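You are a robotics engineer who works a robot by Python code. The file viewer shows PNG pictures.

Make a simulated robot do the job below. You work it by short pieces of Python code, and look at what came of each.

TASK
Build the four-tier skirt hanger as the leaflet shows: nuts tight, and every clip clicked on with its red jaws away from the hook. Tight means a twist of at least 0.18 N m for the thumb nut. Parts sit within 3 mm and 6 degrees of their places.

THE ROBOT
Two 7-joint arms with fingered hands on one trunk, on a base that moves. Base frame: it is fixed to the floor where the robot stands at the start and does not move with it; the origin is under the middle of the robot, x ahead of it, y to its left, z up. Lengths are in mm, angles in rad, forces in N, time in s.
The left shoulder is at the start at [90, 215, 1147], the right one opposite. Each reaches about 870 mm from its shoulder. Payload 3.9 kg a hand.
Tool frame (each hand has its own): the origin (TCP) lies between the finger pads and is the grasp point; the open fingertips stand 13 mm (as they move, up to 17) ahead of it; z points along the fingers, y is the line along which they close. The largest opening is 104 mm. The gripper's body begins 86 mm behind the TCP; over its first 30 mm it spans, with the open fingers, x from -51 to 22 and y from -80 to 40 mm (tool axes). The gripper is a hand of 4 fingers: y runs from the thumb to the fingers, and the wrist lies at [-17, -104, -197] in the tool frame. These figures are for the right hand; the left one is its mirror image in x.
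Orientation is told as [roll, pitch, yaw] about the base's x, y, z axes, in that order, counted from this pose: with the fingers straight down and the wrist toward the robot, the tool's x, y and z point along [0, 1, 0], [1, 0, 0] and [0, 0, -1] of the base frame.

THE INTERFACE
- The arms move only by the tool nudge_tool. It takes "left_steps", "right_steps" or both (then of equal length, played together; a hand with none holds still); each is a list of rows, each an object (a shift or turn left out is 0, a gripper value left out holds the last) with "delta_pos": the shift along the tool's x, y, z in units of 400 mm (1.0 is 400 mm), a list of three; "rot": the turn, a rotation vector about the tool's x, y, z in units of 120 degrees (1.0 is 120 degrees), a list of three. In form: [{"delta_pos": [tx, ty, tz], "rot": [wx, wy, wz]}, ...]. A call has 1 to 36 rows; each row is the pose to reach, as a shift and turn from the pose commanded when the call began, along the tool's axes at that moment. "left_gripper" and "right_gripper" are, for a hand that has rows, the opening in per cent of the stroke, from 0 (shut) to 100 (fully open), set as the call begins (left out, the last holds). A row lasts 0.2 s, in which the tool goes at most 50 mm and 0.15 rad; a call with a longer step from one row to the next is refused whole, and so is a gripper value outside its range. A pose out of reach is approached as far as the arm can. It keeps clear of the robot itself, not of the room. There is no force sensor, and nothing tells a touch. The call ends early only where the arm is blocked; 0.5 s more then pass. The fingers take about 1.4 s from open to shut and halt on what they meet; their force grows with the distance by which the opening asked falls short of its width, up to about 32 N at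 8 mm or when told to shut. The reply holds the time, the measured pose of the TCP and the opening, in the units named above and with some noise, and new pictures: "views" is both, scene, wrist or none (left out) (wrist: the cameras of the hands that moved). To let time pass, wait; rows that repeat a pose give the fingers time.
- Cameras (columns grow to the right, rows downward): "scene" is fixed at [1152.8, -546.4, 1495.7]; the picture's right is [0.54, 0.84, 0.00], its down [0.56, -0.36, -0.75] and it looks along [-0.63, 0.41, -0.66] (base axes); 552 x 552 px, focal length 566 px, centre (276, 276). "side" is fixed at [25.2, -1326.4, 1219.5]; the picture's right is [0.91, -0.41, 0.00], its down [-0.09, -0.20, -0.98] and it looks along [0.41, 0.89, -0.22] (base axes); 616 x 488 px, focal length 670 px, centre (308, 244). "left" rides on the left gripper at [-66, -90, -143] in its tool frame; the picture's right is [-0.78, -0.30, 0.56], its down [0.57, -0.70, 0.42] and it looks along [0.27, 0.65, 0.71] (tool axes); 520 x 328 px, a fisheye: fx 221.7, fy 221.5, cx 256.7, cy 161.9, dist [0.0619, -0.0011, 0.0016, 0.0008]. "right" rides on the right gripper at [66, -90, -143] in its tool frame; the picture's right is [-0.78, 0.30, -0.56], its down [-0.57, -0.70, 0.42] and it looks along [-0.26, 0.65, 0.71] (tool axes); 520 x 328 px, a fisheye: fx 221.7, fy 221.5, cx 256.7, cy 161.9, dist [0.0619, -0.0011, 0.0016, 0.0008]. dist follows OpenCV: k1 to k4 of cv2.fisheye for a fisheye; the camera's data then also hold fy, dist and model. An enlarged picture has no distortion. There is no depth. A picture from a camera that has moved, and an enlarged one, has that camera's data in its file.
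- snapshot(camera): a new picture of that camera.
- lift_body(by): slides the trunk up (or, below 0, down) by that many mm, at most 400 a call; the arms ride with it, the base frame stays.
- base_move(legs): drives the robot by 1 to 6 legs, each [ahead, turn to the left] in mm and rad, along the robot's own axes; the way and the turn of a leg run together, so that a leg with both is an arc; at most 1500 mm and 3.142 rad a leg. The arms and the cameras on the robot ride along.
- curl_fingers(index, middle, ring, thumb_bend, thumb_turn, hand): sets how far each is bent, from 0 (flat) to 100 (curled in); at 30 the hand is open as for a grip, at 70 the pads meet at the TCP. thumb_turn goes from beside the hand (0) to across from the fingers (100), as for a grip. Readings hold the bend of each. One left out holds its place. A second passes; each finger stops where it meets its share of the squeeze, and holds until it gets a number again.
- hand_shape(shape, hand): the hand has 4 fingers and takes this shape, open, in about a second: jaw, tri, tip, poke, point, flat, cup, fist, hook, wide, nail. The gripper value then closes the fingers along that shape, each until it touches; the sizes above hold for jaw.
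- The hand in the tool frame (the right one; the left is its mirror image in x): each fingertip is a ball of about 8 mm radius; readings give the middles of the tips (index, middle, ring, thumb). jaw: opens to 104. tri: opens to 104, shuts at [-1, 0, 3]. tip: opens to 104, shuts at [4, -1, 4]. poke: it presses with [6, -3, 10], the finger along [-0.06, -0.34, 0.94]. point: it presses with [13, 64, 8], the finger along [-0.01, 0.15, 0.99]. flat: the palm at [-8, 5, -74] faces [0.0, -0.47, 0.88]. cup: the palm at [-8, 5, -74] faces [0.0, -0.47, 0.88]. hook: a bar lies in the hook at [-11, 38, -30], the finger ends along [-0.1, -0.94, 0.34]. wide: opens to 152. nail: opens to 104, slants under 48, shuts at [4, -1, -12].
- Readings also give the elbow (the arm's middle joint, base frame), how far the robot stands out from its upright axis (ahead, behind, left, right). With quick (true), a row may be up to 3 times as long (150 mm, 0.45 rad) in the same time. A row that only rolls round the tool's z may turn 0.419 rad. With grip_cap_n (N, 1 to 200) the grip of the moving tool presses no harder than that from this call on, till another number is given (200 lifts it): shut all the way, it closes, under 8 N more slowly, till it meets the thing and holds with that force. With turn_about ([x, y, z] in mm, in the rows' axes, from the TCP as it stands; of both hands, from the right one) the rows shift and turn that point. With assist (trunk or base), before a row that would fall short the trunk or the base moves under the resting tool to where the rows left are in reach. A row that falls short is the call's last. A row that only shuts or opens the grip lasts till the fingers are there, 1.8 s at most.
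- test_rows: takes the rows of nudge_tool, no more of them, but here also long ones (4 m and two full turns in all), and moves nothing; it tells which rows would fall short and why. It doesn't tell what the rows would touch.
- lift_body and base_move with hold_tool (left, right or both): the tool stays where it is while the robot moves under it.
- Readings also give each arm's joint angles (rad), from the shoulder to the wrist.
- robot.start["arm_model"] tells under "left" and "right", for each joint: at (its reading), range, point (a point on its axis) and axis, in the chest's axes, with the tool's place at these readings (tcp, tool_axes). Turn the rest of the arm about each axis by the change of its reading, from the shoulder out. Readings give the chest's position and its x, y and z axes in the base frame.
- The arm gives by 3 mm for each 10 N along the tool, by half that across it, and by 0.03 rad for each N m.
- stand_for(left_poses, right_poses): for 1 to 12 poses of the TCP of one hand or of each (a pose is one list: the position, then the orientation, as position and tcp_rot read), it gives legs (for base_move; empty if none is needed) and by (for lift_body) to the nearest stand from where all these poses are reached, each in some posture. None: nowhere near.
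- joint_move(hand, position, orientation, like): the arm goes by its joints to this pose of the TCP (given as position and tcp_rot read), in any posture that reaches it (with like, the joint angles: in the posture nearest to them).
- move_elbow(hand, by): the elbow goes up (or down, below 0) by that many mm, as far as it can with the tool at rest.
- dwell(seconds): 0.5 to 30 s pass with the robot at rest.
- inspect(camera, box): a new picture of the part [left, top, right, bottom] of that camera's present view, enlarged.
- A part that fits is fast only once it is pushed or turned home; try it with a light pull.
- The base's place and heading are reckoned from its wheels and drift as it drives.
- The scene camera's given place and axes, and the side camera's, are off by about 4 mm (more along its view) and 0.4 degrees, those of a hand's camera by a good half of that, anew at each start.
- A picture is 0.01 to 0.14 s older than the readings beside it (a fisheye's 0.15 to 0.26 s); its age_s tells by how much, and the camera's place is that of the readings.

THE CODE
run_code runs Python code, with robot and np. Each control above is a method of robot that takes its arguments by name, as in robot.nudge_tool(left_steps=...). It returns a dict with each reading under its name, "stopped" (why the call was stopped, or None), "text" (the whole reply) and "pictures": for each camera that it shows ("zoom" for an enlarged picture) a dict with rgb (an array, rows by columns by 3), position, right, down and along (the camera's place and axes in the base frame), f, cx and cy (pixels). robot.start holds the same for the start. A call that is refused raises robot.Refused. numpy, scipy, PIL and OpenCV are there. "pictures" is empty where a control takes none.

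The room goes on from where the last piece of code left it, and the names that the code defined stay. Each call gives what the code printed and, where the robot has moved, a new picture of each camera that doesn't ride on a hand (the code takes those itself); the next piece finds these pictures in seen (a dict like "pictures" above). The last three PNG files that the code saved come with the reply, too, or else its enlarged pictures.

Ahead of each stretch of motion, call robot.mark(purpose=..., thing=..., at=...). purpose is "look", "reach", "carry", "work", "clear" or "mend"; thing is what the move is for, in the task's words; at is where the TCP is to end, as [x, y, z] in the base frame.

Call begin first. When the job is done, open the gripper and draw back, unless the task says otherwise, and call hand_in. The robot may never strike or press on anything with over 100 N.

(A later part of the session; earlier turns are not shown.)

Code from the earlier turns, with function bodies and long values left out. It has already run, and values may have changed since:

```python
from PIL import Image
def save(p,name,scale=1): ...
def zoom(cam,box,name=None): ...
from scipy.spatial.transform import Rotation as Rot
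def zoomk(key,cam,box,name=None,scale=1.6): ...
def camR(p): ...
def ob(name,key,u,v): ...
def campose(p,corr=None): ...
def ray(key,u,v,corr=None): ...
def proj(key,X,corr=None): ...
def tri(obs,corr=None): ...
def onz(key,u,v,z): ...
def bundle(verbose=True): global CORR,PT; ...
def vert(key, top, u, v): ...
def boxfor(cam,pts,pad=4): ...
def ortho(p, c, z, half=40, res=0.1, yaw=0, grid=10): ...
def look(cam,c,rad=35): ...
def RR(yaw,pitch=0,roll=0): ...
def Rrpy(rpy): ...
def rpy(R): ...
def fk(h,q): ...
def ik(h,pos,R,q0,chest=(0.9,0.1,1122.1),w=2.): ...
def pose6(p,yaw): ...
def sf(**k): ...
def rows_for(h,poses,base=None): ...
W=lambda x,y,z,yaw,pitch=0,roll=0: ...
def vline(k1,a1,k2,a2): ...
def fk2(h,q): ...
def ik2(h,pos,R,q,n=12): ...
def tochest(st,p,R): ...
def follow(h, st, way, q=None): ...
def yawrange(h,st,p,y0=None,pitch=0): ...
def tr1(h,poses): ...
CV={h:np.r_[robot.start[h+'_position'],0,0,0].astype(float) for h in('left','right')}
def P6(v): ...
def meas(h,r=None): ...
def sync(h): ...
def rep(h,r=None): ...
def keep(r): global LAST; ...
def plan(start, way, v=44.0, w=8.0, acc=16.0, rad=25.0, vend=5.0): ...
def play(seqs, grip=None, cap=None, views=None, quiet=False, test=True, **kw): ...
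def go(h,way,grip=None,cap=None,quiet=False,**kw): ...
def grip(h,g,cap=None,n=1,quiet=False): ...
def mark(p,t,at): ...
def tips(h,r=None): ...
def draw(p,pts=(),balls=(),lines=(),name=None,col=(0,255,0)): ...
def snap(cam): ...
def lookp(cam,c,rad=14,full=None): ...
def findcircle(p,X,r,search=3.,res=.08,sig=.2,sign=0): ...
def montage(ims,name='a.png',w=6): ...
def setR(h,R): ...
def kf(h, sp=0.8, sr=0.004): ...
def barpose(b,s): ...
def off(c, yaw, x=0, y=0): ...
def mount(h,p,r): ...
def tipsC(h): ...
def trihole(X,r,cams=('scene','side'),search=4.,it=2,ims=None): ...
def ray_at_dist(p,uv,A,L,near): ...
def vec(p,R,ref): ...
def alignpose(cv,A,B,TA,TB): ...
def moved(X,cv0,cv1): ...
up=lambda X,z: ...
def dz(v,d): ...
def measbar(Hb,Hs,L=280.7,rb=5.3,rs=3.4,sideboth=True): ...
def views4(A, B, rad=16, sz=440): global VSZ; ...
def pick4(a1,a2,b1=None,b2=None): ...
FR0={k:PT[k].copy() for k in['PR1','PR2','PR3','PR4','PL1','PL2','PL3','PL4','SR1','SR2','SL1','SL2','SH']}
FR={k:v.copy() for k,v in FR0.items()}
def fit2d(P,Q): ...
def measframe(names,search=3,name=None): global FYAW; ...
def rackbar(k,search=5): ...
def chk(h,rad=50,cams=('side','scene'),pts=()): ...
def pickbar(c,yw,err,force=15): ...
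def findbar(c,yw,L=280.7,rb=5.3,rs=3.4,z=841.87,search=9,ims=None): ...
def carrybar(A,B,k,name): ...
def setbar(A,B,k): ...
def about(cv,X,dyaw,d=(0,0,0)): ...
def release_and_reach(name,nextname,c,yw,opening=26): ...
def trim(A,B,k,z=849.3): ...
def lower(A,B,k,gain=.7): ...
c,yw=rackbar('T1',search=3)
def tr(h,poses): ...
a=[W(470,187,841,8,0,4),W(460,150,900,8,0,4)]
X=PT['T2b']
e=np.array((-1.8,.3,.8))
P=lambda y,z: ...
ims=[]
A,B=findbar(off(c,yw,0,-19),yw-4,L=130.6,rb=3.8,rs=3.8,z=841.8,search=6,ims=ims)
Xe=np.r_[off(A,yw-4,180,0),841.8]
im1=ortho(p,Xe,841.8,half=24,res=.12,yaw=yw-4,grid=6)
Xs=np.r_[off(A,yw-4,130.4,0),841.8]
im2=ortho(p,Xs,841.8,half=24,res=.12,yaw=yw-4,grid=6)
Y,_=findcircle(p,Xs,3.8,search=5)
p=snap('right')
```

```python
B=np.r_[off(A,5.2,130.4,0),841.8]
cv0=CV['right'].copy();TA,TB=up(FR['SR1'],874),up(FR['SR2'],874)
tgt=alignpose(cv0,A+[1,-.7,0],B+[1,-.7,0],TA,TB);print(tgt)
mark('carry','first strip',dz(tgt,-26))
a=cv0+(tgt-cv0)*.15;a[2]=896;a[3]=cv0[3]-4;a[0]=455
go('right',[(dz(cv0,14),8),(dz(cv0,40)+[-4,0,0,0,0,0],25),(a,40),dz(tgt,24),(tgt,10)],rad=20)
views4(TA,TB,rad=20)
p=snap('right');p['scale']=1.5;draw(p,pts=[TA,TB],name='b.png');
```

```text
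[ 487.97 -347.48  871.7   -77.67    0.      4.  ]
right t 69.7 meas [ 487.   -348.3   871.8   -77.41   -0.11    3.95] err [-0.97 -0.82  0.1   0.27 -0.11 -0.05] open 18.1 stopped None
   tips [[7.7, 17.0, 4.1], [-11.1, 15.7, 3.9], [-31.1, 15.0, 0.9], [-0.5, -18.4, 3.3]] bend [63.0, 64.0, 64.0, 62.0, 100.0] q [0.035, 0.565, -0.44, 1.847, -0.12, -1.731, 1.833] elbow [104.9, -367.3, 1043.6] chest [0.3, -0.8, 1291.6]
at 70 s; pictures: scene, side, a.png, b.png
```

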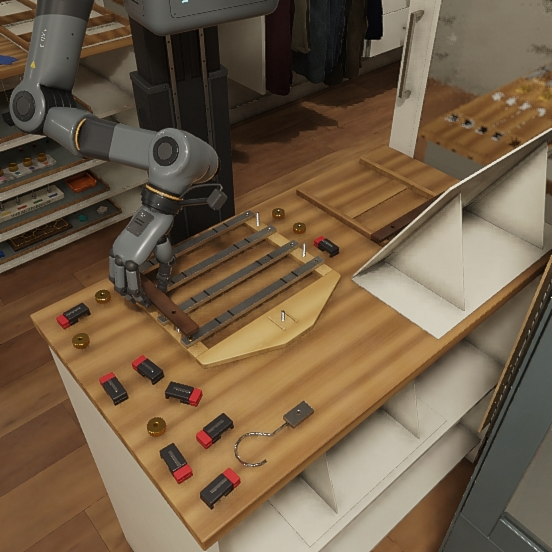

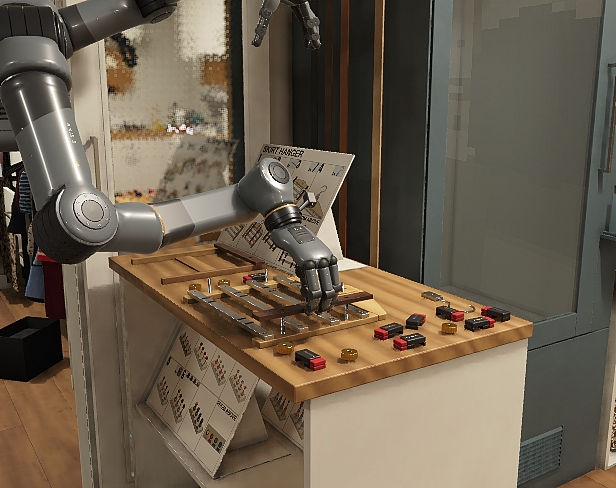

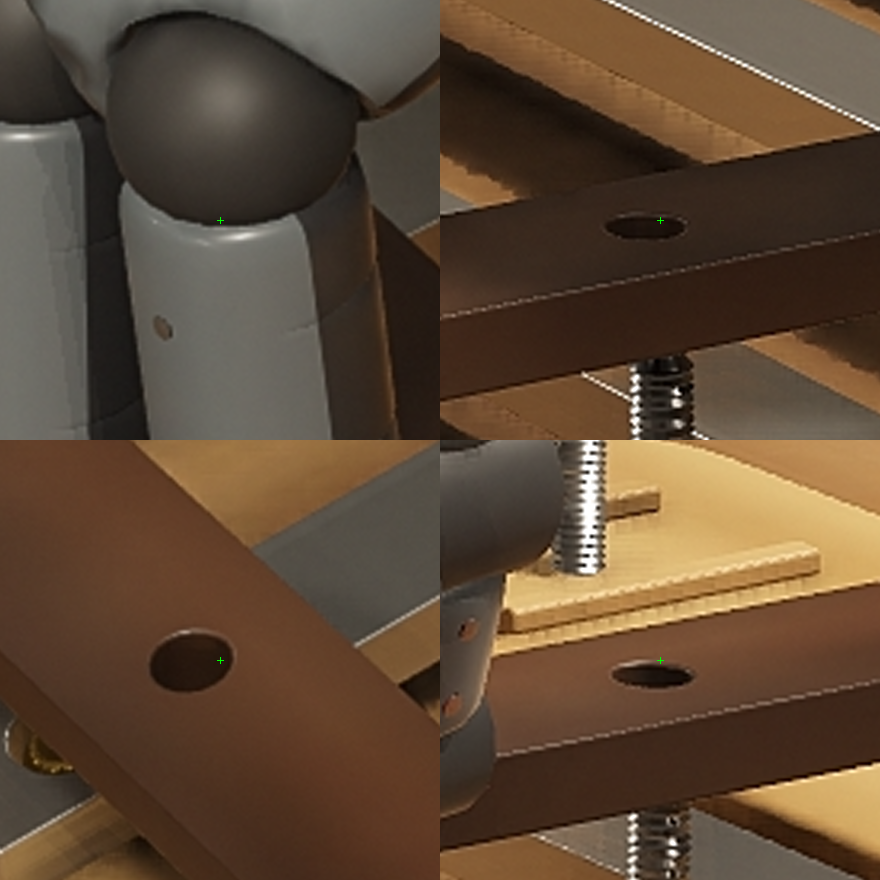

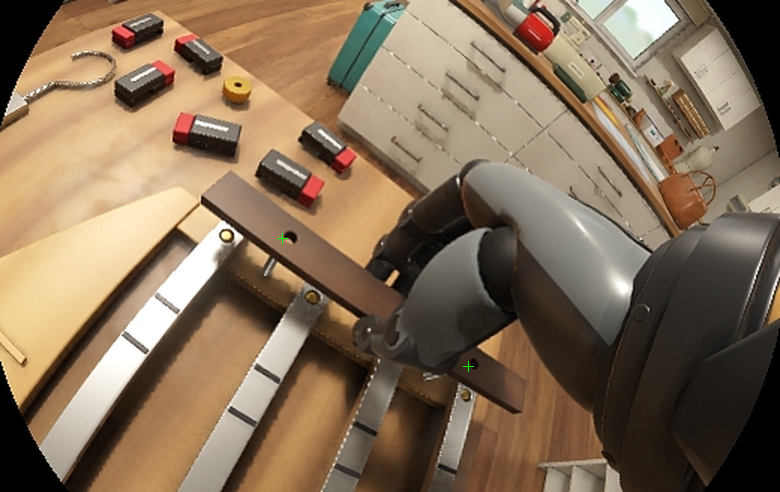

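```python
Bm,res=tri([('v1scene',191,661-440),('v1side',654-440,674-440)]);print(Bm,res,Bm-FR['SR2'])
o,d=ray('v0side',645-440,226)
def edgefit(p,c,z,yaw,half=55,res=.11):
    im=ortho(p,c,z,half=half,res=res,yaw=yaw,grid=12);return im
p=lookp('scene',Bm,60);im=edgefit(p,Bm,Bm[2],FYAW);Image.fromarray(im[:,300:700]).save('a.png')
full=snap('right');out=[]
for X in(up(FR['SR1'],Bm[2])+[-1,-2,0],Bm):
    p=lookp('right',X,14,full);Y,im=findcircle(p,X,3.8,search=4);out.append(Y);print(Y)
print(barpose(*out)[1]+90,np.linalg.norm(out[1]-out[0]))
```

```text
[ 547.28 -338.28  873.52] [0.04 0.04] [-1.73 -2.09 11.75]
[ 416.7  -361.41  873.52]
[ 546.58 -340.9   873.52]
8.977122317940953 131.48473491063896
at 70 s; pictures: a.png
```

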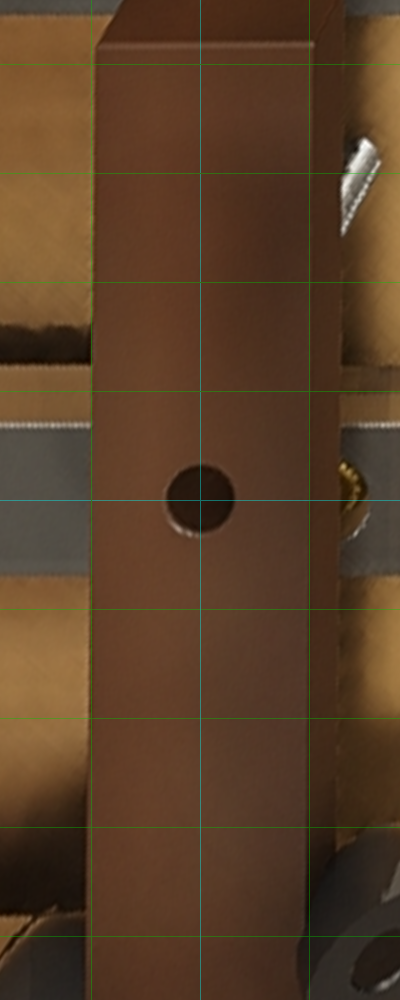

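```python
Am=np.r_[off(Bm,8.65,0,-130.2),Bm[2]+.4]
cv0=CV['right'].copy();t=alignpose(cv0,Am,Bm,up(FR['SR1'],872),up(FR['SR2'],872))
go('right',[(t,2.5),(dz(t,-9),3)],rad=1,vend=2)
views4(up(FR['SR1'],863),up(FR['SR2'],863),sz=300)
```

```text
right t 71.0 meas [ 488.6  -345.8   861.8   -77.29   -0.06    4.01] err [-1.36 -0.09  0.8   0.04 -0.05 -0.16] open 18.0 stopped None
   tips [[7.7, 17.0, 4.1], [-11.1, 15.7, 3.9], [-31.1, 15.0, 0.9], [-0.5, -18.4, 3.3]] bend [63.0, 64.0, 64.0, 62.0, 100.0] q [0.037, 0.555, -0.452, 1.815, -0.129, -1.705, 1.845] elbow [106.8, -364.3, 1040.7] chest [0.5, -0.8, 1291.6]
at 71 s; pictures: scene, side, a.png
```

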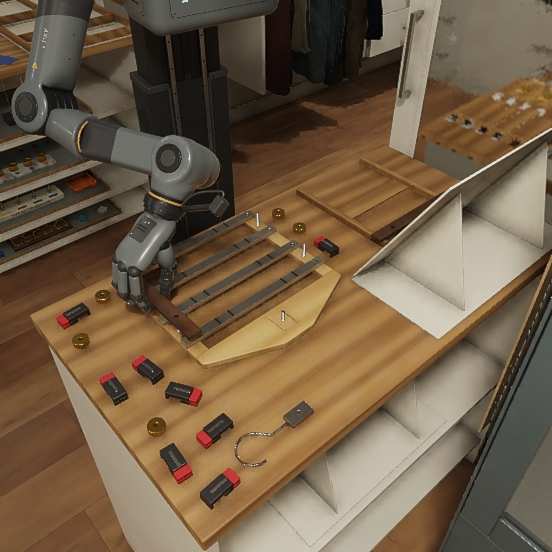

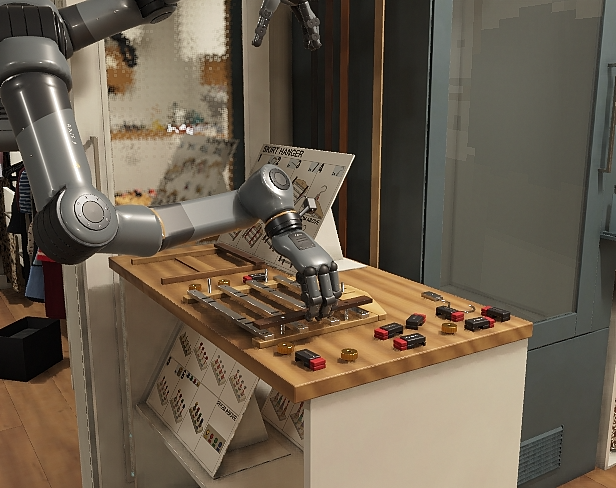

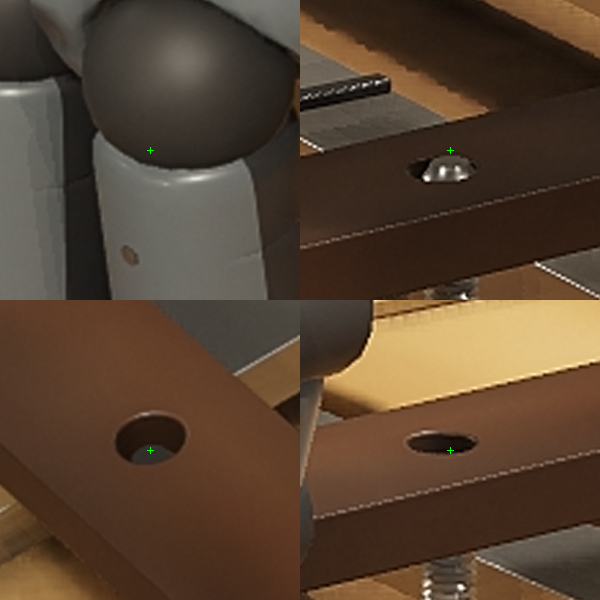

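```python
t=dz(CV['right'],-13.5);t[0]+=.5
go('right',[(t,5)],vend=3,quiet=True)
c0=CV['right'].copy();mark('clear','first strip',dz(c0,45))
play({'right':[c0,c0,dz(c0,2),dz(c0,10),dz(c0,26)]},grip=31,quiet=True)
c,yw=barpose(PT['T2b'],PT['T2s']);print(c,yw)
g=off(c,yw,3,-4);mark('reach','second strip',[*g,840])
go('right',[dz(c0,52),(*off(c,yw,-60,-20),896,yw,0,4),((g[0]+1.8,g[1]-.3,857,yw,0,4),16)],rad=30,vend=8)
chk('right',cams=('side',),rad=70)
save(look('side',(FR['SR1']+FR['SR2'])/2-[0,0,15],110),'b.png',1.3)
```

```text
[528.08 193.6  841.85] 7.813729560549405
right t 78.5 meas [522.9  196.9  855.4    7.79  -0.11   3.95] err [-2.61  1.17 -1.6  -0.02 -0.11 -0.05] open 30.5 stopped None
   tips [[8.7, 23.8, 4.1], [-11.9, 24.9, 4.2], [-31.7, 24.6, 0.3], [0.6, -25.0, 3.3]] bend [57.0, 57.0, 57.0, 58.0, 100.0] q [0.738, -0.044, -1.236, 1.196, 0.063, -1.183, 1.356] elbow [269.9, -156.6, 1080.0] chest [-0.2, 0.1, 1292.0]
at 79 s; pictures: scene, side, a.png, b.png
```

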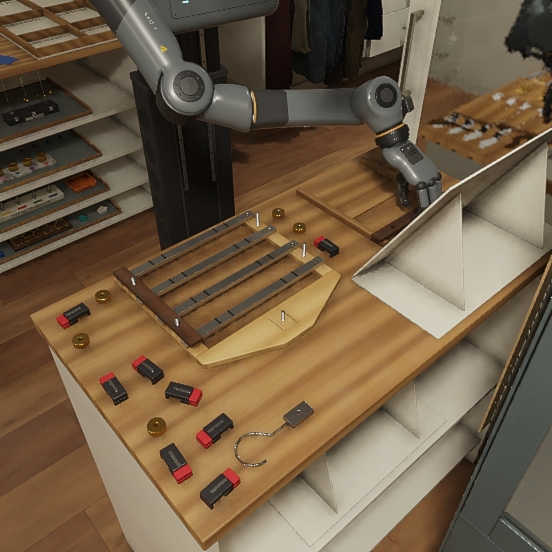

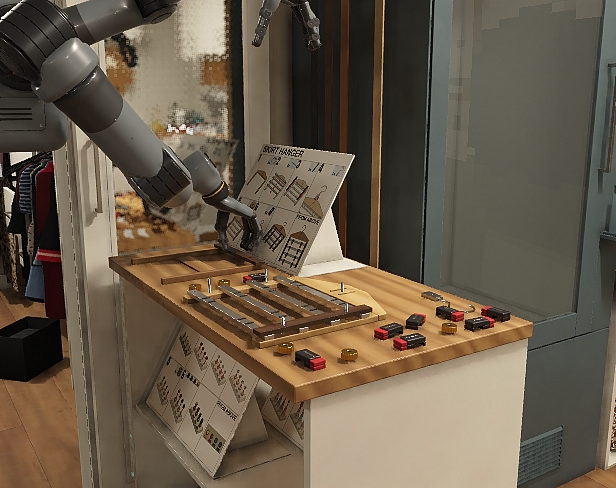

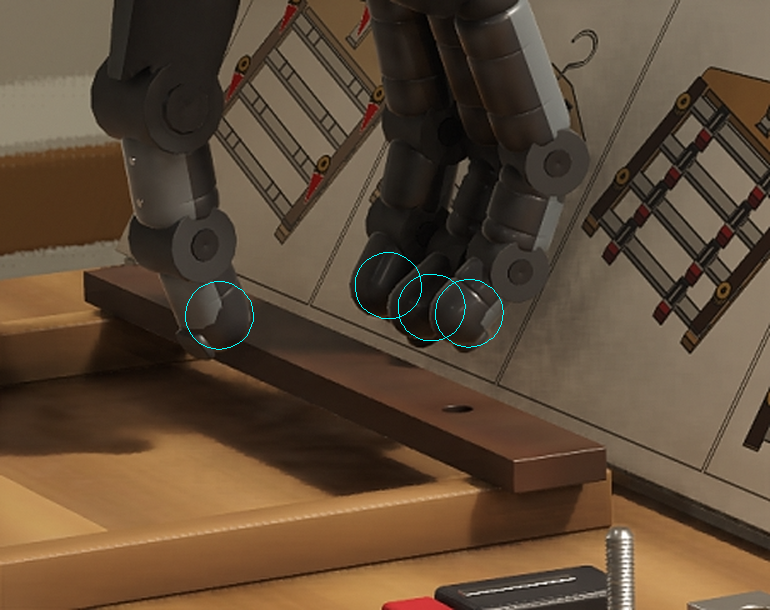

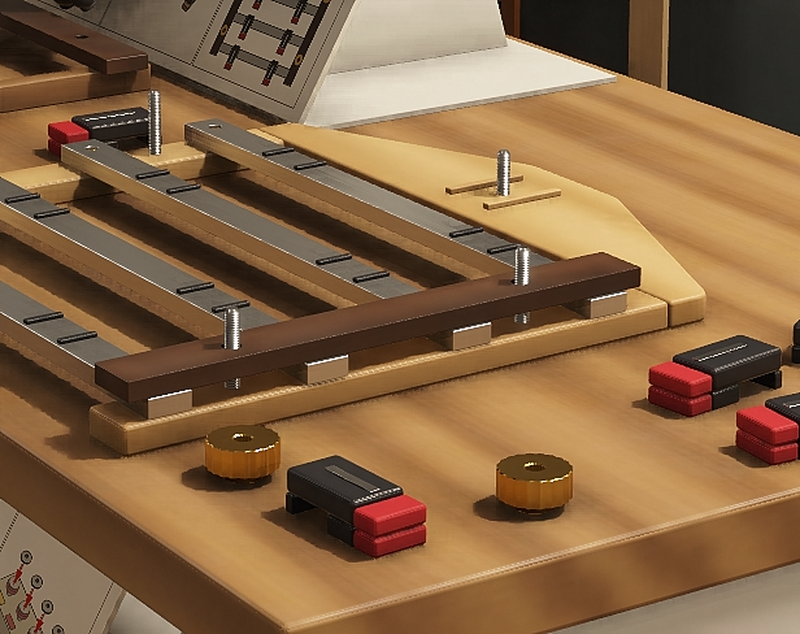

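```python
e=np.array((-1.5,.3,0))
P=lambda y,z:np.r_[np.r_[off(c,yw,3,y),z]-e,yw,0,4]
go('right',[(P(-4.5,846),7),(P(-11,843),5),(P(-14,839.9),4)],rad=2,vend=3,quiet=True)
grip('right',0,cap=15)
X=np.r_[off(off(c,yw,0,-14),yw-4,-65.2,0),841.8];p=lookp('scene',X,14);A,im0=findcircle(p,X,3.8,search=6);print(A)
Xe=np.r_[off(A,yw-4,180,0),841.8]
p=lookp('scene',Xe,30);im1=ortho(p,Xe,841.8,half=24,res=.12,yaw=yw-4,grid=6)
Xe=np.r_[off(A,yw-4,-26,0),841.8]
p=lookp('scene',Xe,40);im2=ortho(p,Xe,841.8,half=36,res=.18,yaw=yw-4,grid=6)
Image.fromarray(np.hstack([im1,im2])).save('b.png')
chk('right',cams=('side',))
```

```text
right t 80.9 meas [511.3  194.6  840.1    7.79  -0.11   4.07] err [-4.    0.23  0.2  -0.02 -0.11  0.07] open 18.8 stopped None
   tips [[8.4, 16.3, 4.0], [-10.7, 17.0, 4.2], [-31.6, 15.8, 1.0], [1.0, -18.1, 2.8]] bend [63.0, 63.0, 64.0, 62.0, 100.0] q [0.75, -0.021, -1.316, 1.194, 0.079, -1.157, 1.431] elbow [269.4, -165.5, 1082.6] chest [0.3, 0.1, 1293.6]
[519.61 126.58 841.8 ]
at 81 s; pictures: scene, side, b.png, a.png
```

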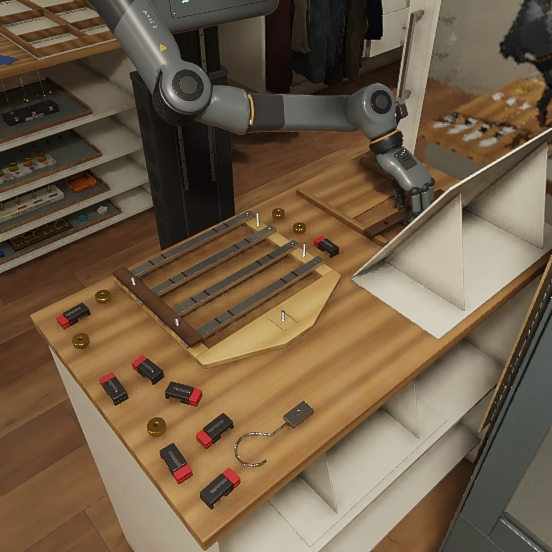

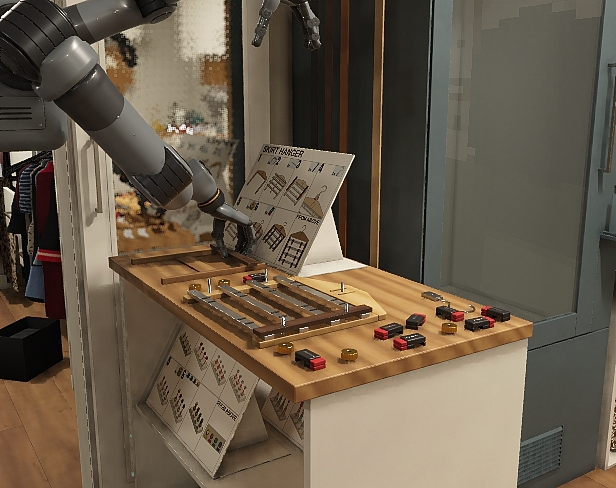

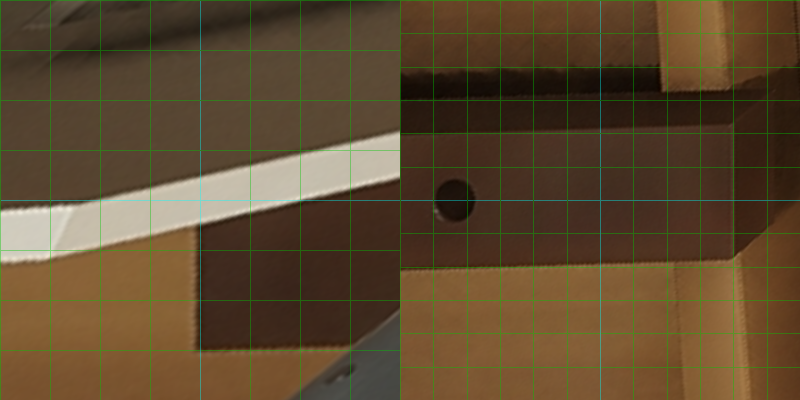

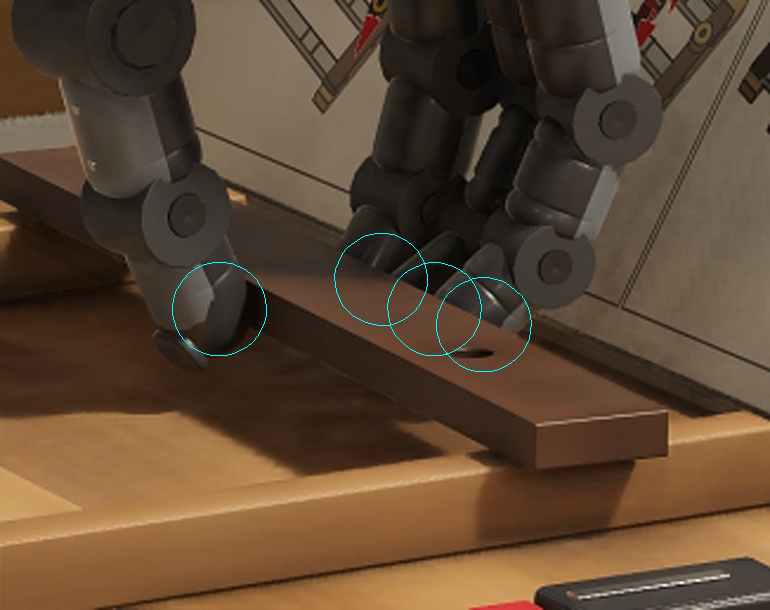

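```python
B=np.r_[off(A,5.75,130.4,0),841.8]
measframe(['SR1','SR2','SL1','SL2','SH']);
cv0=CV['right'].copy();TA,TB=up(FR['SL2'],874),up(FR['SL1'],874)
tgt=alignpose(cv0,A+[1,-.7,0],B+[1,-.7,0],TA,TB);print(tgt)
mark('carry','second strip',dz(tgt,-26))
a=cv0+(tgt-cv0)*.25;a[2]=894;a[3]=cv0[3]+10;a[0]=470
go('right',[(dz(cv0,14),8),(dz(cv0,40)+[-8,0,0,0,0,0],25),(a,40),dz(tgt,22),(tgt,10)],rad=20)
views4(TA,TB,rad=20)
```

```text
frame yaw 9.04 moved [0.02 0.02 0.  ] [ 0.06 -0.03  0.  ] used ['SR2', 'SL1', 'SL2', 'SH'] [0.03 0.14 0.19 0.06]
[437.19 -68.34 872.1  100.98   0.     4.  ]
right t 85.6 meas [435.6  -68.5  872.8  101.01  -0.11   4.13] err [-1.59 -0.16  0.7   0.03 -0.11  0.13] open 18.9 stopped None
   tips [[8.4, 16.3, 4.0], [-10.7, 17.0, 4.2], [-31.2, 15.5, -0.1], [-0.1, -18.2, 2.5]] bend [63.0, 63.0, 64.0, 63.0, 100.0] q [0.983, 0.993, -1.408, 1.897, 1.775, -0.789, -0.902] elbow [291.0, -414.5, 1225.0] chest [0.7, -1.4, 1291.6]
at 86 s; pictures: scene, side, a.png
```

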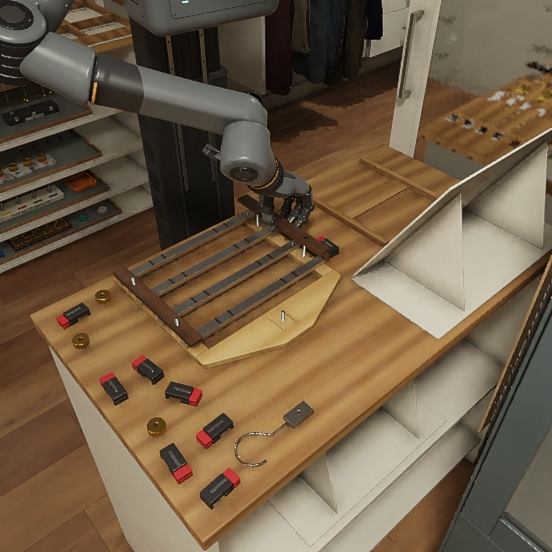

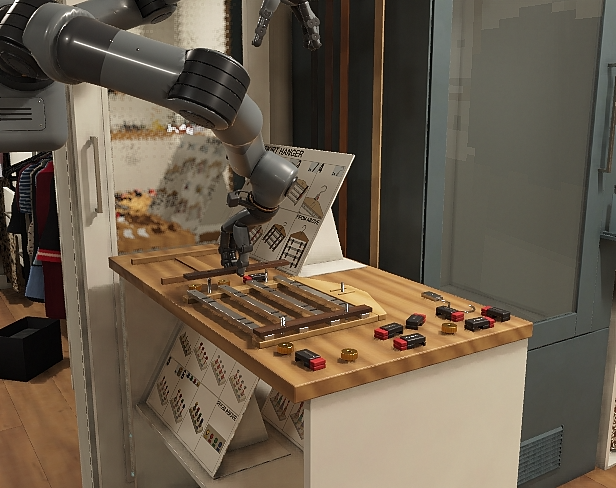

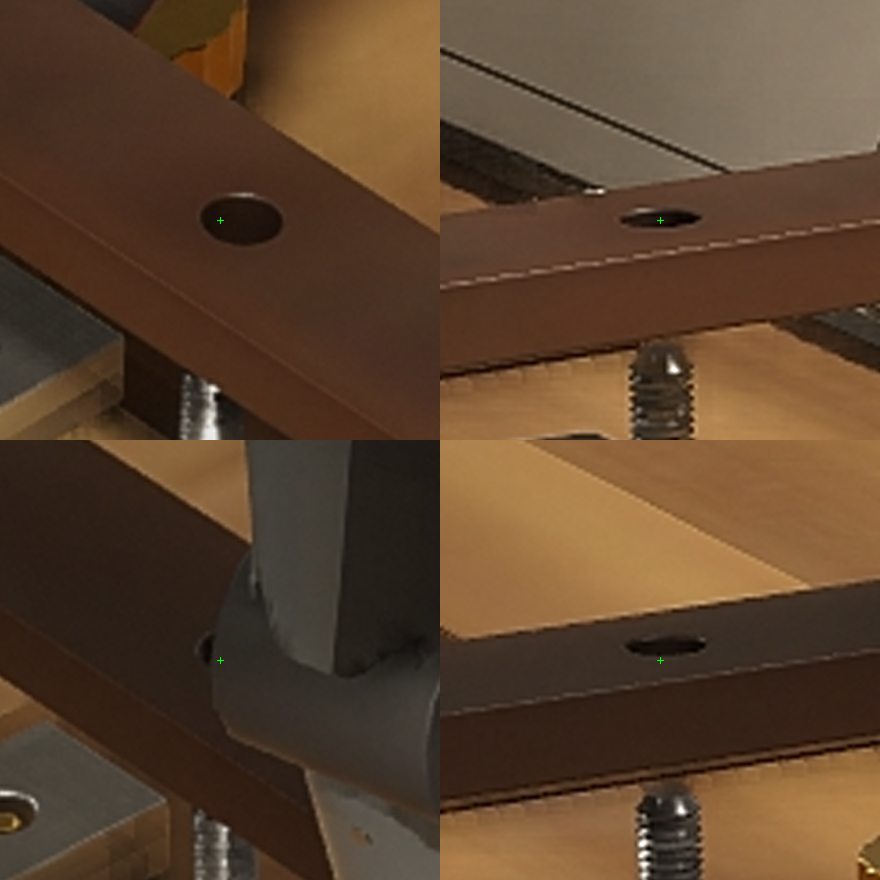

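```python
A,B=pick4((242,218),(660,217),(237,650),(666,645));print(A-FR['SL2'],B-FR['SL1'])
cv0=CV['right'].copy();t=alignpose(cv0,A,B,up(FR['SL2'],872),up(FR['SL1'],872))
go('right',[(t,2.5),(dz(t,-9),3)],rad=1,vend=2)
views4(up(FR['SL2'],863),up(FR['SL1'],863),sz=260)
```

```text
A [505.91 -57.32 873.8 ] [0.05 0.05]
B [377.46 -78.2  875.05] [0.07 0.07] len 130.14327630023107
[ 0.71  1.95 12.01] [ 0.92  1.26 13.22]
right t 87.0 meas [433.6  -69.5  861.3  100.96  -0.06   3.38] err [-2.8   0.41  0.67  0.28 -0.07 -0.07] open 18.9 stopped None
   tips [[8.4, 16.3, 4.0], [-10.7, 17.0, 4.2], [-31.2, 15.5, -0.1], [-0.1, -18.2, 2.5]] bend [63.0, 63.0, 64.0, 63.0, 100.0] q [0.963, 0.988, -1.417, 1.89, 1.752, -0.768, -0.915] elbow [286.6, -412.6, 1217.6] chest [0.6, -1.4, 1291.6]
at 87 s; pictures: scene, side, a.png
```

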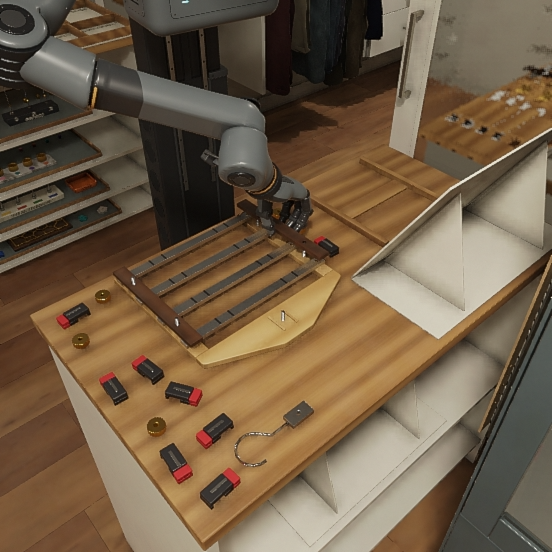

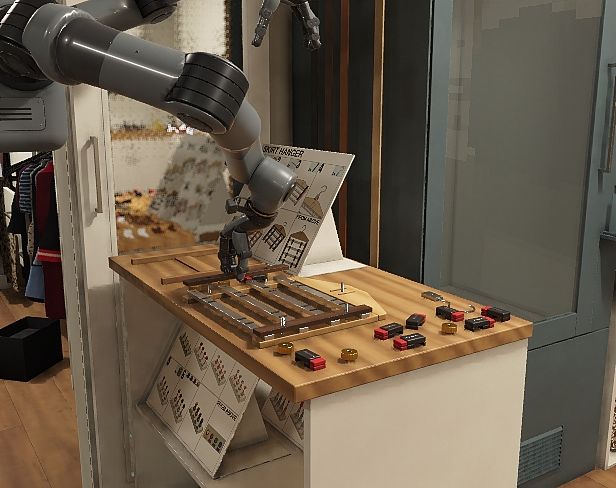

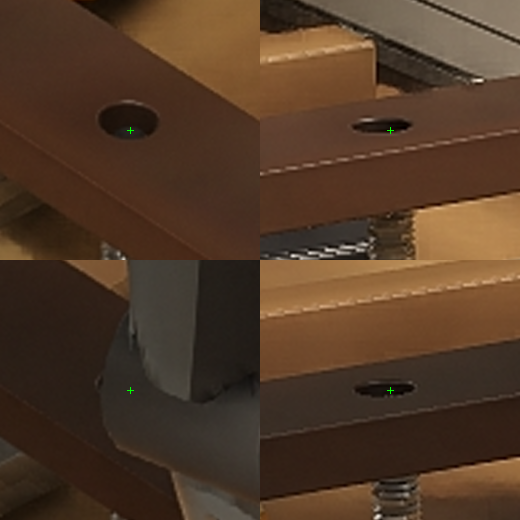

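```python
t=dz(CV['right'],-13.7);t[0]+=.7
go('right',[(t,5)],vend=3,quiet=True)
c0=CV['right'].copy();mark('clear','second strip',dz(c0,55))
play({'right':[c0,c0,dz(c0,2),dz(c0,10),dz(c0,26),dz(c0,45),dz(c0,55)]},grip=31)
save(look('side',(FR['SL1']+FR['SL2'])/2-[0,0,15],110),'b.png',1.3)
measframe(['SR1','SR2','SL1','SL2','SH']);
X=onz('P0',156,424,834.1);p=lookp('scene',X,22);NE,im=findcircle(p,X,13,search=4);print('NE',NE);montage([im])
```

```text
right t 90.6 meas [433.9  -69.5  902.9  101.01   0.     3.27] err [-3.2   0.41  0.97  0.34 -0.02 -0.18] open 33.2 stopped None
   tips [[8.8, 23.4, 3.8], [-11.6, 24.6, 3.3], [-32.4, 23.5, 0.3], [1.6, -25.4, 2.2]] bend [58.0, 58.0, 57.0, 57.0, 100.0] q [1.018, 1.056, -1.384, 1.981, 1.785, -0.805, -0.859] elbow [287.8, -423.5, 1240.1] chest [0.7, 0.3, 1290.8]
frame yaw 9.14 moved [ 2.57 -2.33  0.  ] [ 2.86 -2.71  0.  ] used ['SR1', 'SL1', 'SL2'] [0.72 0.29 0.52]
NE [ 693.31 -439.91  834.1 ]
at 91 s; pictures: scene, side, b.png, a.png
```

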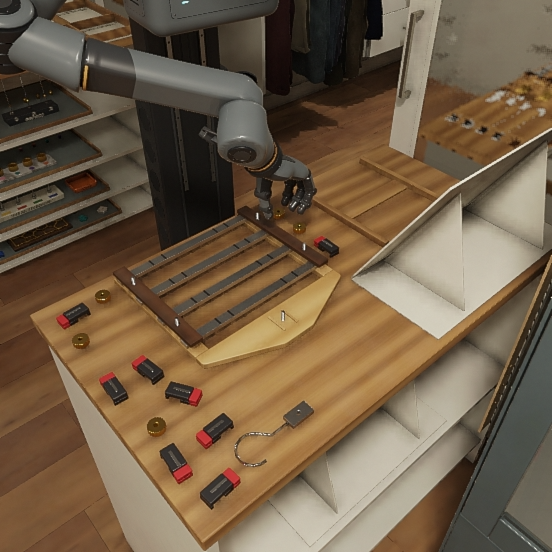

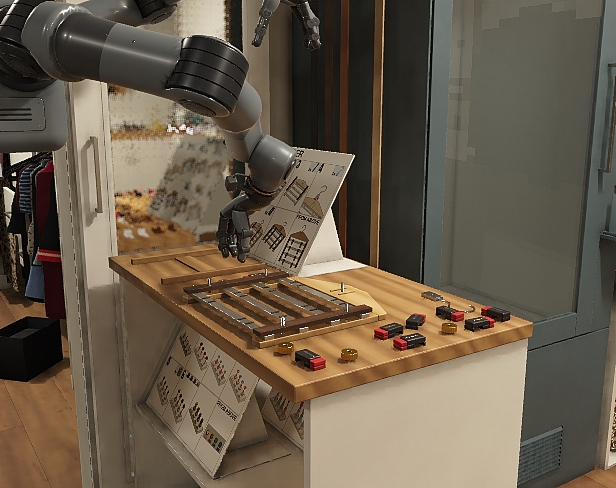

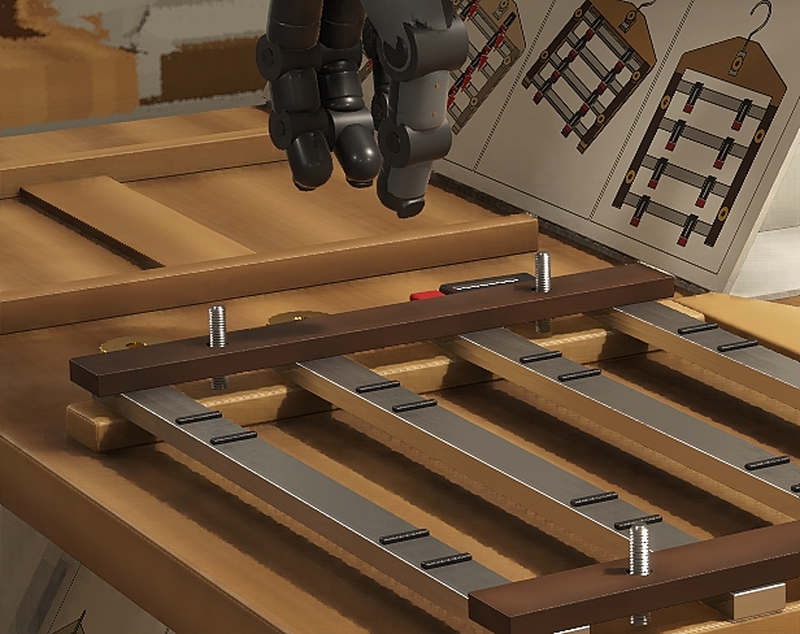

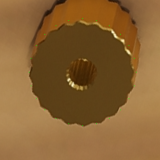

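```python
ims=measframe(['SR1','SR2','SL1','SL2','SH'],search=5,name='a.png')
def virt(st,lst):
    x,y,hd,d=st;Rz=Rot.from_euler('z',-hd,degrees=True).as_matrix()
    return [W(*(Rz@(np.array(w[:3],float)-[x,y,d-170])),w[3]-hd,*w[4:]) for w in lst]
def tv(st,lst,h='right'):
    t=tr1(h,virt(st,lst));return 'ok' if t.startswith('every') else t[7:90]
for st in[(0,0,0,0),(0,0,20,50),(0,0,30,50),(0,0,30,-50),(40,-150,20,50),(40,-150,20,150)]:
    print(st);a=(600,-250,950,40)
    print('  hook',tv(st,[a,(779,-263,870,8),(779,-263,840,8),(779,-263,880,8),(620,-183,880,99),(620,-183,850,99)]))
    print('  C7  ',tv(st,[a,(817,-409,870,12),(817,-409,835,12)]))
    print('  C6  ',tv(st,[a,(757,-441,870,-87),(757,-441,835,-87)]))
    print('  C5  ',tv(st,[a,(742,-375,870,11),(742,-375,835,11),(700,-375,880,11),(570,-263,880,-81),(570,-263,850,-81)]))
    print('  C3  ',tv(st,[a,(600,-463,870,94),(600,-463,835,94)]))
```

```text
frame yaw 9.03 moved [-2.56  2.32  0.  ] [-2.89  2.75  0.  ] used ['SR2', 'SL2', 'SH'] [0.07 0.19 0.12]
(0, 0, 0, 0)
  hook ok
  C7   row 2, 3 (row 2: the arm is stretched; short by 34.0 mm and 0.052 rad; no clear pos
  C6   row 2, 3 (row 2: the arm is stretched; short by 178.0 mm and 2.793 rad; no clear po
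  C5   row 5, 6 (row 5: the arm is stretched; short by 115.0 mm and 3.159 rad; another pos
  C3   ok
(0, 0, 20, 50)
  hook ok
  C7   ok
  C6   row 2, 3 (row 2: joint 6 at its end ; short by 146.0 mm and 2.286 rad; another post
  C5   row 5, 6 (row 5: joint 6, 7 at its end ; short by 36.0 mm and 1.047 rad; another po
  C3   ok
(0, 0, 30, 50)
  hook ok
  C7   ok
  C6   row 2, 3 (row 2: joint 6 at its end ; short by 127.0 mm and 1.99 rad; another postu
  C5   row 5, 6 (row 5: joint 7 at its end ; short by 40.0 mm and 1.117 rad; another postu
  C3   ok
(0, 0, 30, -50)
  hook ok
  C7   ok
  C6   row 2, 3 (row 2: joint 3, 5, 6 at its end ; short by 137.0 mm and 2.147 rad; anothe
  C5   row 5, 6 (row 5: joint 6, 7 at its end ; short by 39.0 mm and 1.117 rad; another po
  C3   ok
(40, -150, 20, 50)
  hook ok
  C7   ok
  C6   row 2, 3 (row 2: joint 6, 7 at its end ; short by 74.0 mm and 1.152 rad; another po
  C5   row 5, 6 (row 5: joint 7 at its end ; short by 15.0 mm and 0.454 rad; another postu
  C3   ok
(40, -150, 20, 150)
  hook ok
  C7   ok
  C6   row 2, 3 (row 2: joint 7 at its end ; short by 82.0 mm and 1.292 rad; another postu
  C5   row 5, 6 (row 5: joint 7 at its end ; short by 15.0 mm and 0.419 rad; another postu
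  C3   ok
at 91 s; pictures: scene, side, a.png
```

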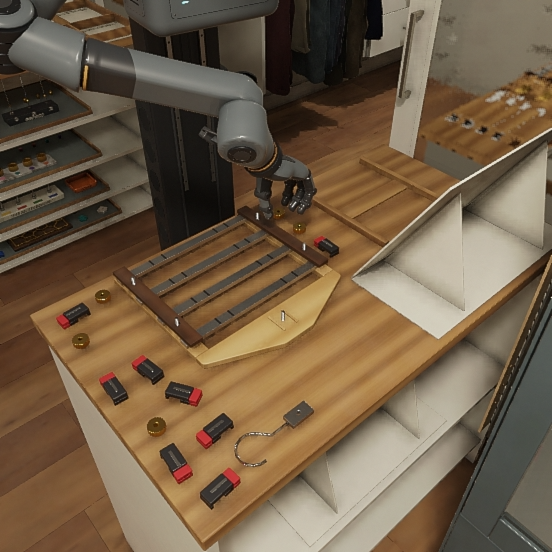

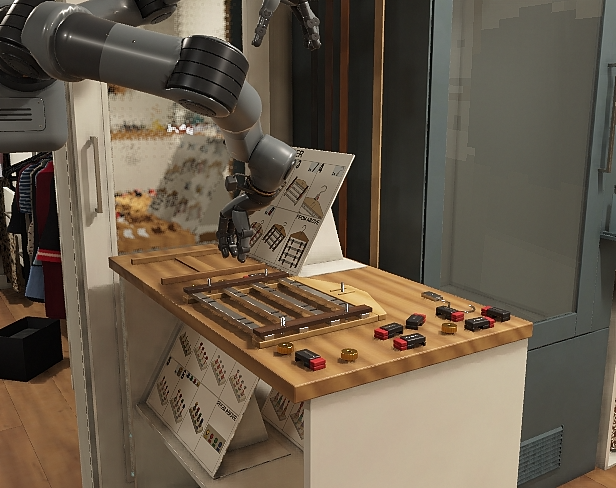

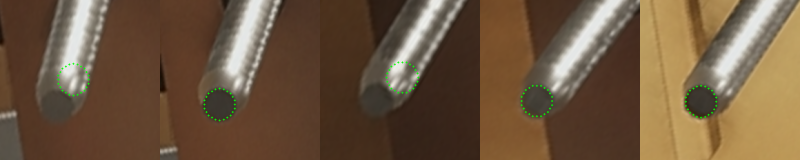

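```python
X=np.array([779.5,-262.5,828.1]);p=lookp('scene',X,14);HK,im=findcircle(p,X,3.8);print('hook hole',HK)
cs=[onz('s9',u,v,828.1) for u,v in[(668,136),(760,219),(578,362),(486,273)]];print(cs)
d=(cs[2]+cs[3]-cs[0]-cs[1])/2;HYAW=np.degrees(np.arctan2(d[1],d[0]));print(HYAW,np.linalg.norm(d),np.linalg.norm(cs[0]-cs[1]))
wire=np.array([onz('s9',u,v,824.2) for u,v in[(528,335),(392,445),(215,428),(150,443),(100,483),(70,540),(72,610),(108,672),(165,705),(230,712),(290,698),(338,668)]])
L=np.linalg.norm(np.diff(wire,axis=0),axis=1);m=(wire[1:]+wire[:-1])/2;vw=L*np.pi*4
com=((m*vw[:,None]).sum(0)+HK*5970)/(vw.sum()+5970);Rz=Rot.from_euler('z',HYAW,degrees=True).as_matrix();print('com',Rz.T@(com-HK),L.sum())
Rf=Rot.from_euler('z',9.14,degrees=True).as_matrix()
print('ribs',[Rf.T@(onz('s5',u,v,834)-FR0['SH']) for u,v in[(218,452),(204,462),(364,567),(350,578),(328,382),(314,391),(474,494),(460,504)]])
for d_ in(130,100,70,40):
    print(d_,tv((0,0,0,d_),[(600,-200,930,50),(781,-272,870,8),(781,-272,822,8),(779,-263,880,8),(630,-181,880,99),(630,-181,835,99)]))
```

```text
hook hole [ 779.64 -263.16  828.1 ]
[array([ 766.64, -245.25,  828.1 ]), array([ 787.76, -242.24,  828.1 ]), array([ 793.68, -281.6 ,  828.1 ]), array([ 772.24, -284.49,  828.1 ])]
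-81.65973063088636 39.71778654351445 21.34057427972104
com [18.19 -0.8  -0.93] 149.0900541818071
ribs [array([-19.74, -12.09, -17.73]), array([-19.56, -15.74, -17.73]), array([ 19.78, -12.  , -17.73]), array([ 20.06, -15.73, -17.73]), array([-19.5 ,  15.54, -17.73]), array([-19.51,  11.96, -17.73]), array([ 20.05,  15.51, -17.73]), array([ 20.14,  11.83, -17.73])]
130 ok
100 ok
70 ok
40 ok
at 91 s; pictures: scene, side, 632_zoom.png
```

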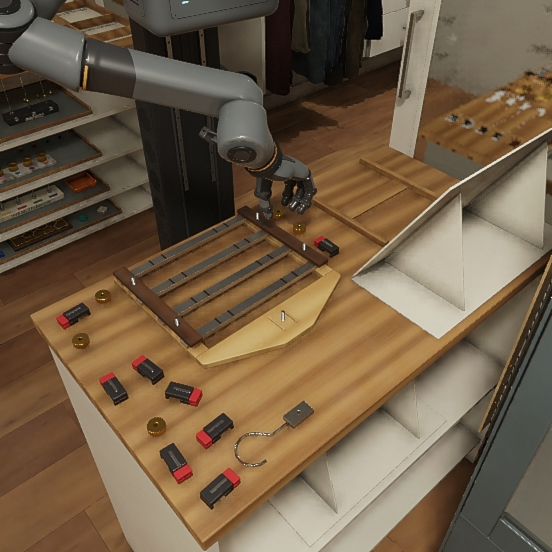

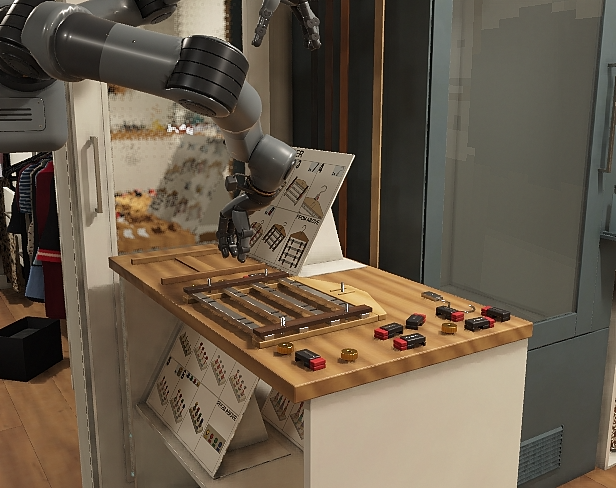

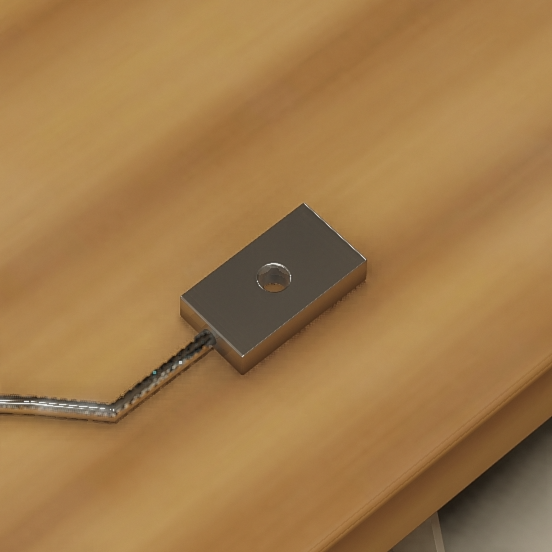

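```python
hy=HYAW+90;gc=off(HK,hy,-12.5,0);g=off(gc,hy,-4,1)
mark('reach','hook',[*g,822])
r=keep(robot.lift_body(by=-70,hold_tool='right'));rep('right')
r=keep(robot.hand_shape(shape='nail',hand='right'));rep('right')
go('right',[(600,-170,900,60),(*g,885,hy),((*g,852,hy),14)],grip=32,rad=40)
chk('right',rad=45)
```

```text
right t 92.4 meas [433.8  -69.3  902.7  101.01  -0.06   3.44] err [-3.3   0.61  0.77  0.34 -0.07 -0.01] open 33.2 stopped None
   tips [[8.8, 23.4, 3.8], [-11.6, 24.6, 3.3], [-32.4, 23.5, 0.3], [1.6, -25.4, 2.2]] bend [58.0, 58.0, 57.0, 57.0, 100.0] q [1.105, 1.148, -1.318, 2.086, 1.873, -0.876, -0.796] elbow [283.8, -434.8, 1207.5] chest [-0.3, -0.6, 1224.2]
right t 93.3 meas [435.2  -69.2  903.8  101.01  -0.06   3.44] err [-1.9   0.71  1.87  0.34 -0.07 -0.01] open 95.1 stopped None
   tips [[11.9, 56.4, 4.1], [-11.2, -4.4, -41.2], [-29.8, -7.8, -51.1], [-0.4, -59.2, 0.2]] bend [32.0, 90.0, 93.0, 35.0, 98.0] q [1.103, 1.148, -1.319, 2.086, 1.871, -0.874, -0.796] elbow [283.8, -434.8, 1207.5] chest [-0.2, -0.6, 1224.1]
right t 97.0 meas [ 781.1  -277.3   853.2     8.31    0.23    0.29] err [-1.92  2.04  1.2  -0.03  0.23  0.29] open 33.1 stopped None
   tips [[8.6, 22.6, -12.2], [-10.5, -3.9, -45.8], [-30.2, -6.6, -53.8], [1.3, -25.9, -13.3]] bend [70.0, 93.0, 95.0, 50.0, 100.0] q [1.168, 0.696, -1.419, 0.815, 1.391, -0.574, 0.326] elbow [348.7, -333.0, 1163.0] chest [0.1, -0.6, 1224.5]
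at 97 s; pictures: scene, side, a.png, b.png
```

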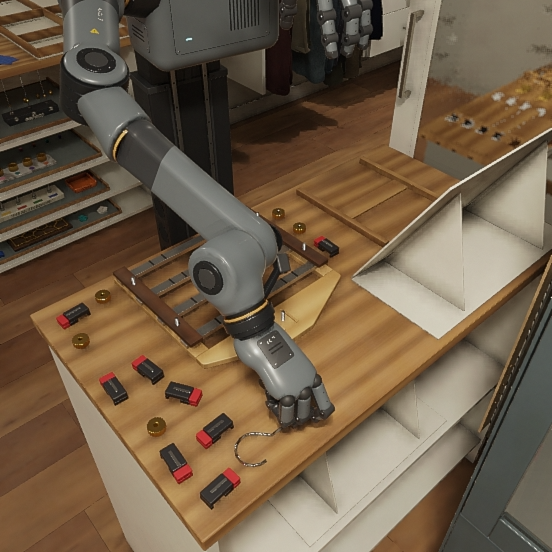

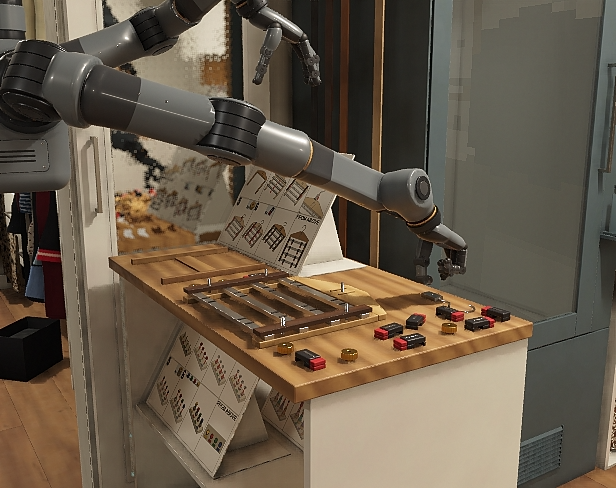

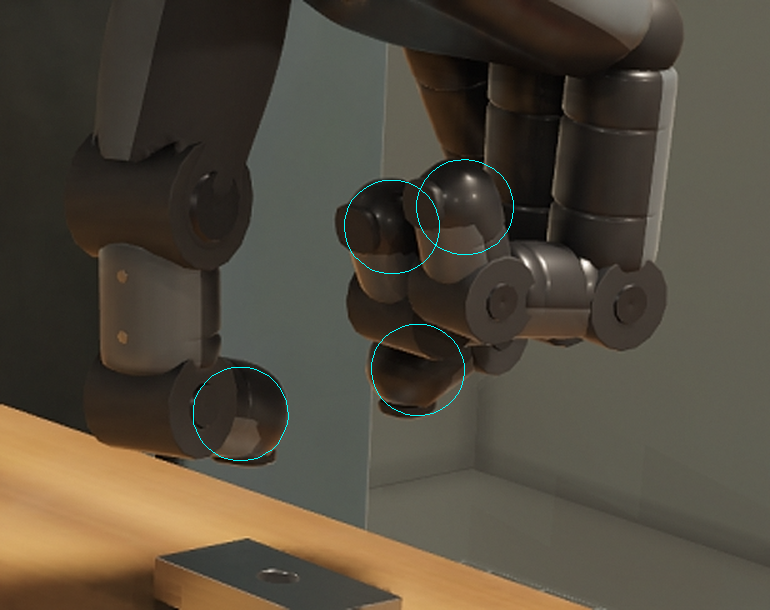

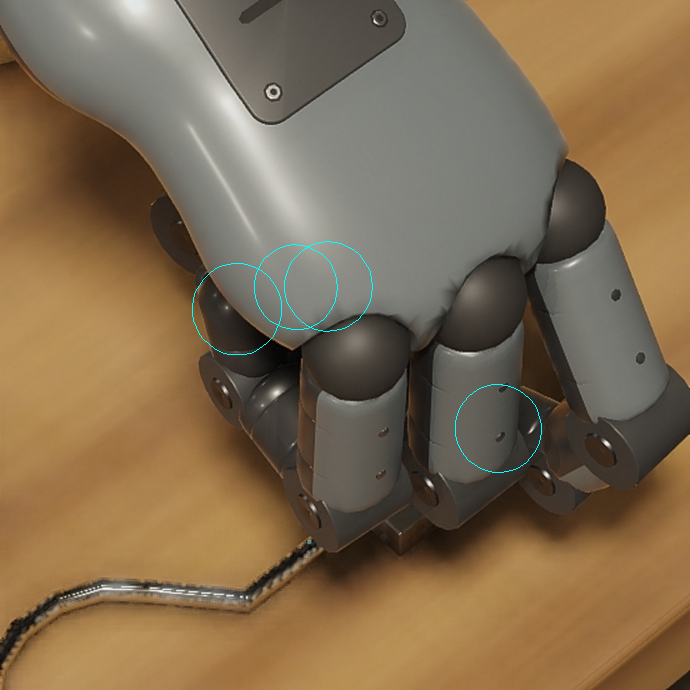

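```python
ty=hy-9;g=off(gc,ty,-4.8,1.5)+[.5,-.5]
mark('reach','hook',[*g,816])
go('right',[((*g,832,ty),10),((*g,815.3,ty),5)],rad=4,vend=2)
chk('right',rad=40,cams=('side',));Image.open('a.png').save('c.png')
grip('right',0,cap=8)
chk('right',rad=40,cams=('side',))
```

```text
right t 99.0 meas [ 780.9  -279.6   815.8    -0.46    0.06    0.11] err [-2.5   1.24  0.5   0.2   0.06  0.11] open 33.1 stopped None
   tips [[8.6, 22.6, -12.2], [-10.5, -3.9, -45.8], [-30.2, -6.6, -53.8], [1.3, -25.9, -13.3]] bend [70.0, 93.0, 95.0, 50.0, 100.0] q [1.127, 0.599, -1.464, 0.702, 1.244, -0.534, 0.576] elbow [344.8, -309.4, 1142.2] chest [-0.0, -0.4, 1224.5]
right t 100.5 meas [ 781.2  -279.4   816.1    -0.34   -0.06    0.06] err [-2.2   1.44  0.8   0.32 -0.06  0.06] open 16.6 stopped None
   tips [[7.9, 13.5, -12.1], [-11.1, -2.4, -51.6], [-29.6, -7.1, -59.3], [0.4, -18.8, -12.8]] bend [73.0, 96.0, 98.0, 50.0, 100.0] q [1.129, 0.597, -1.463, 0.698, 1.246, -0.534, 0.574] elbow [348.1, -305.3, 1138.3] chest [-0.3, -0.5, 1224.5]
at 101 s; pictures: scene, side, c.png, a.png
```

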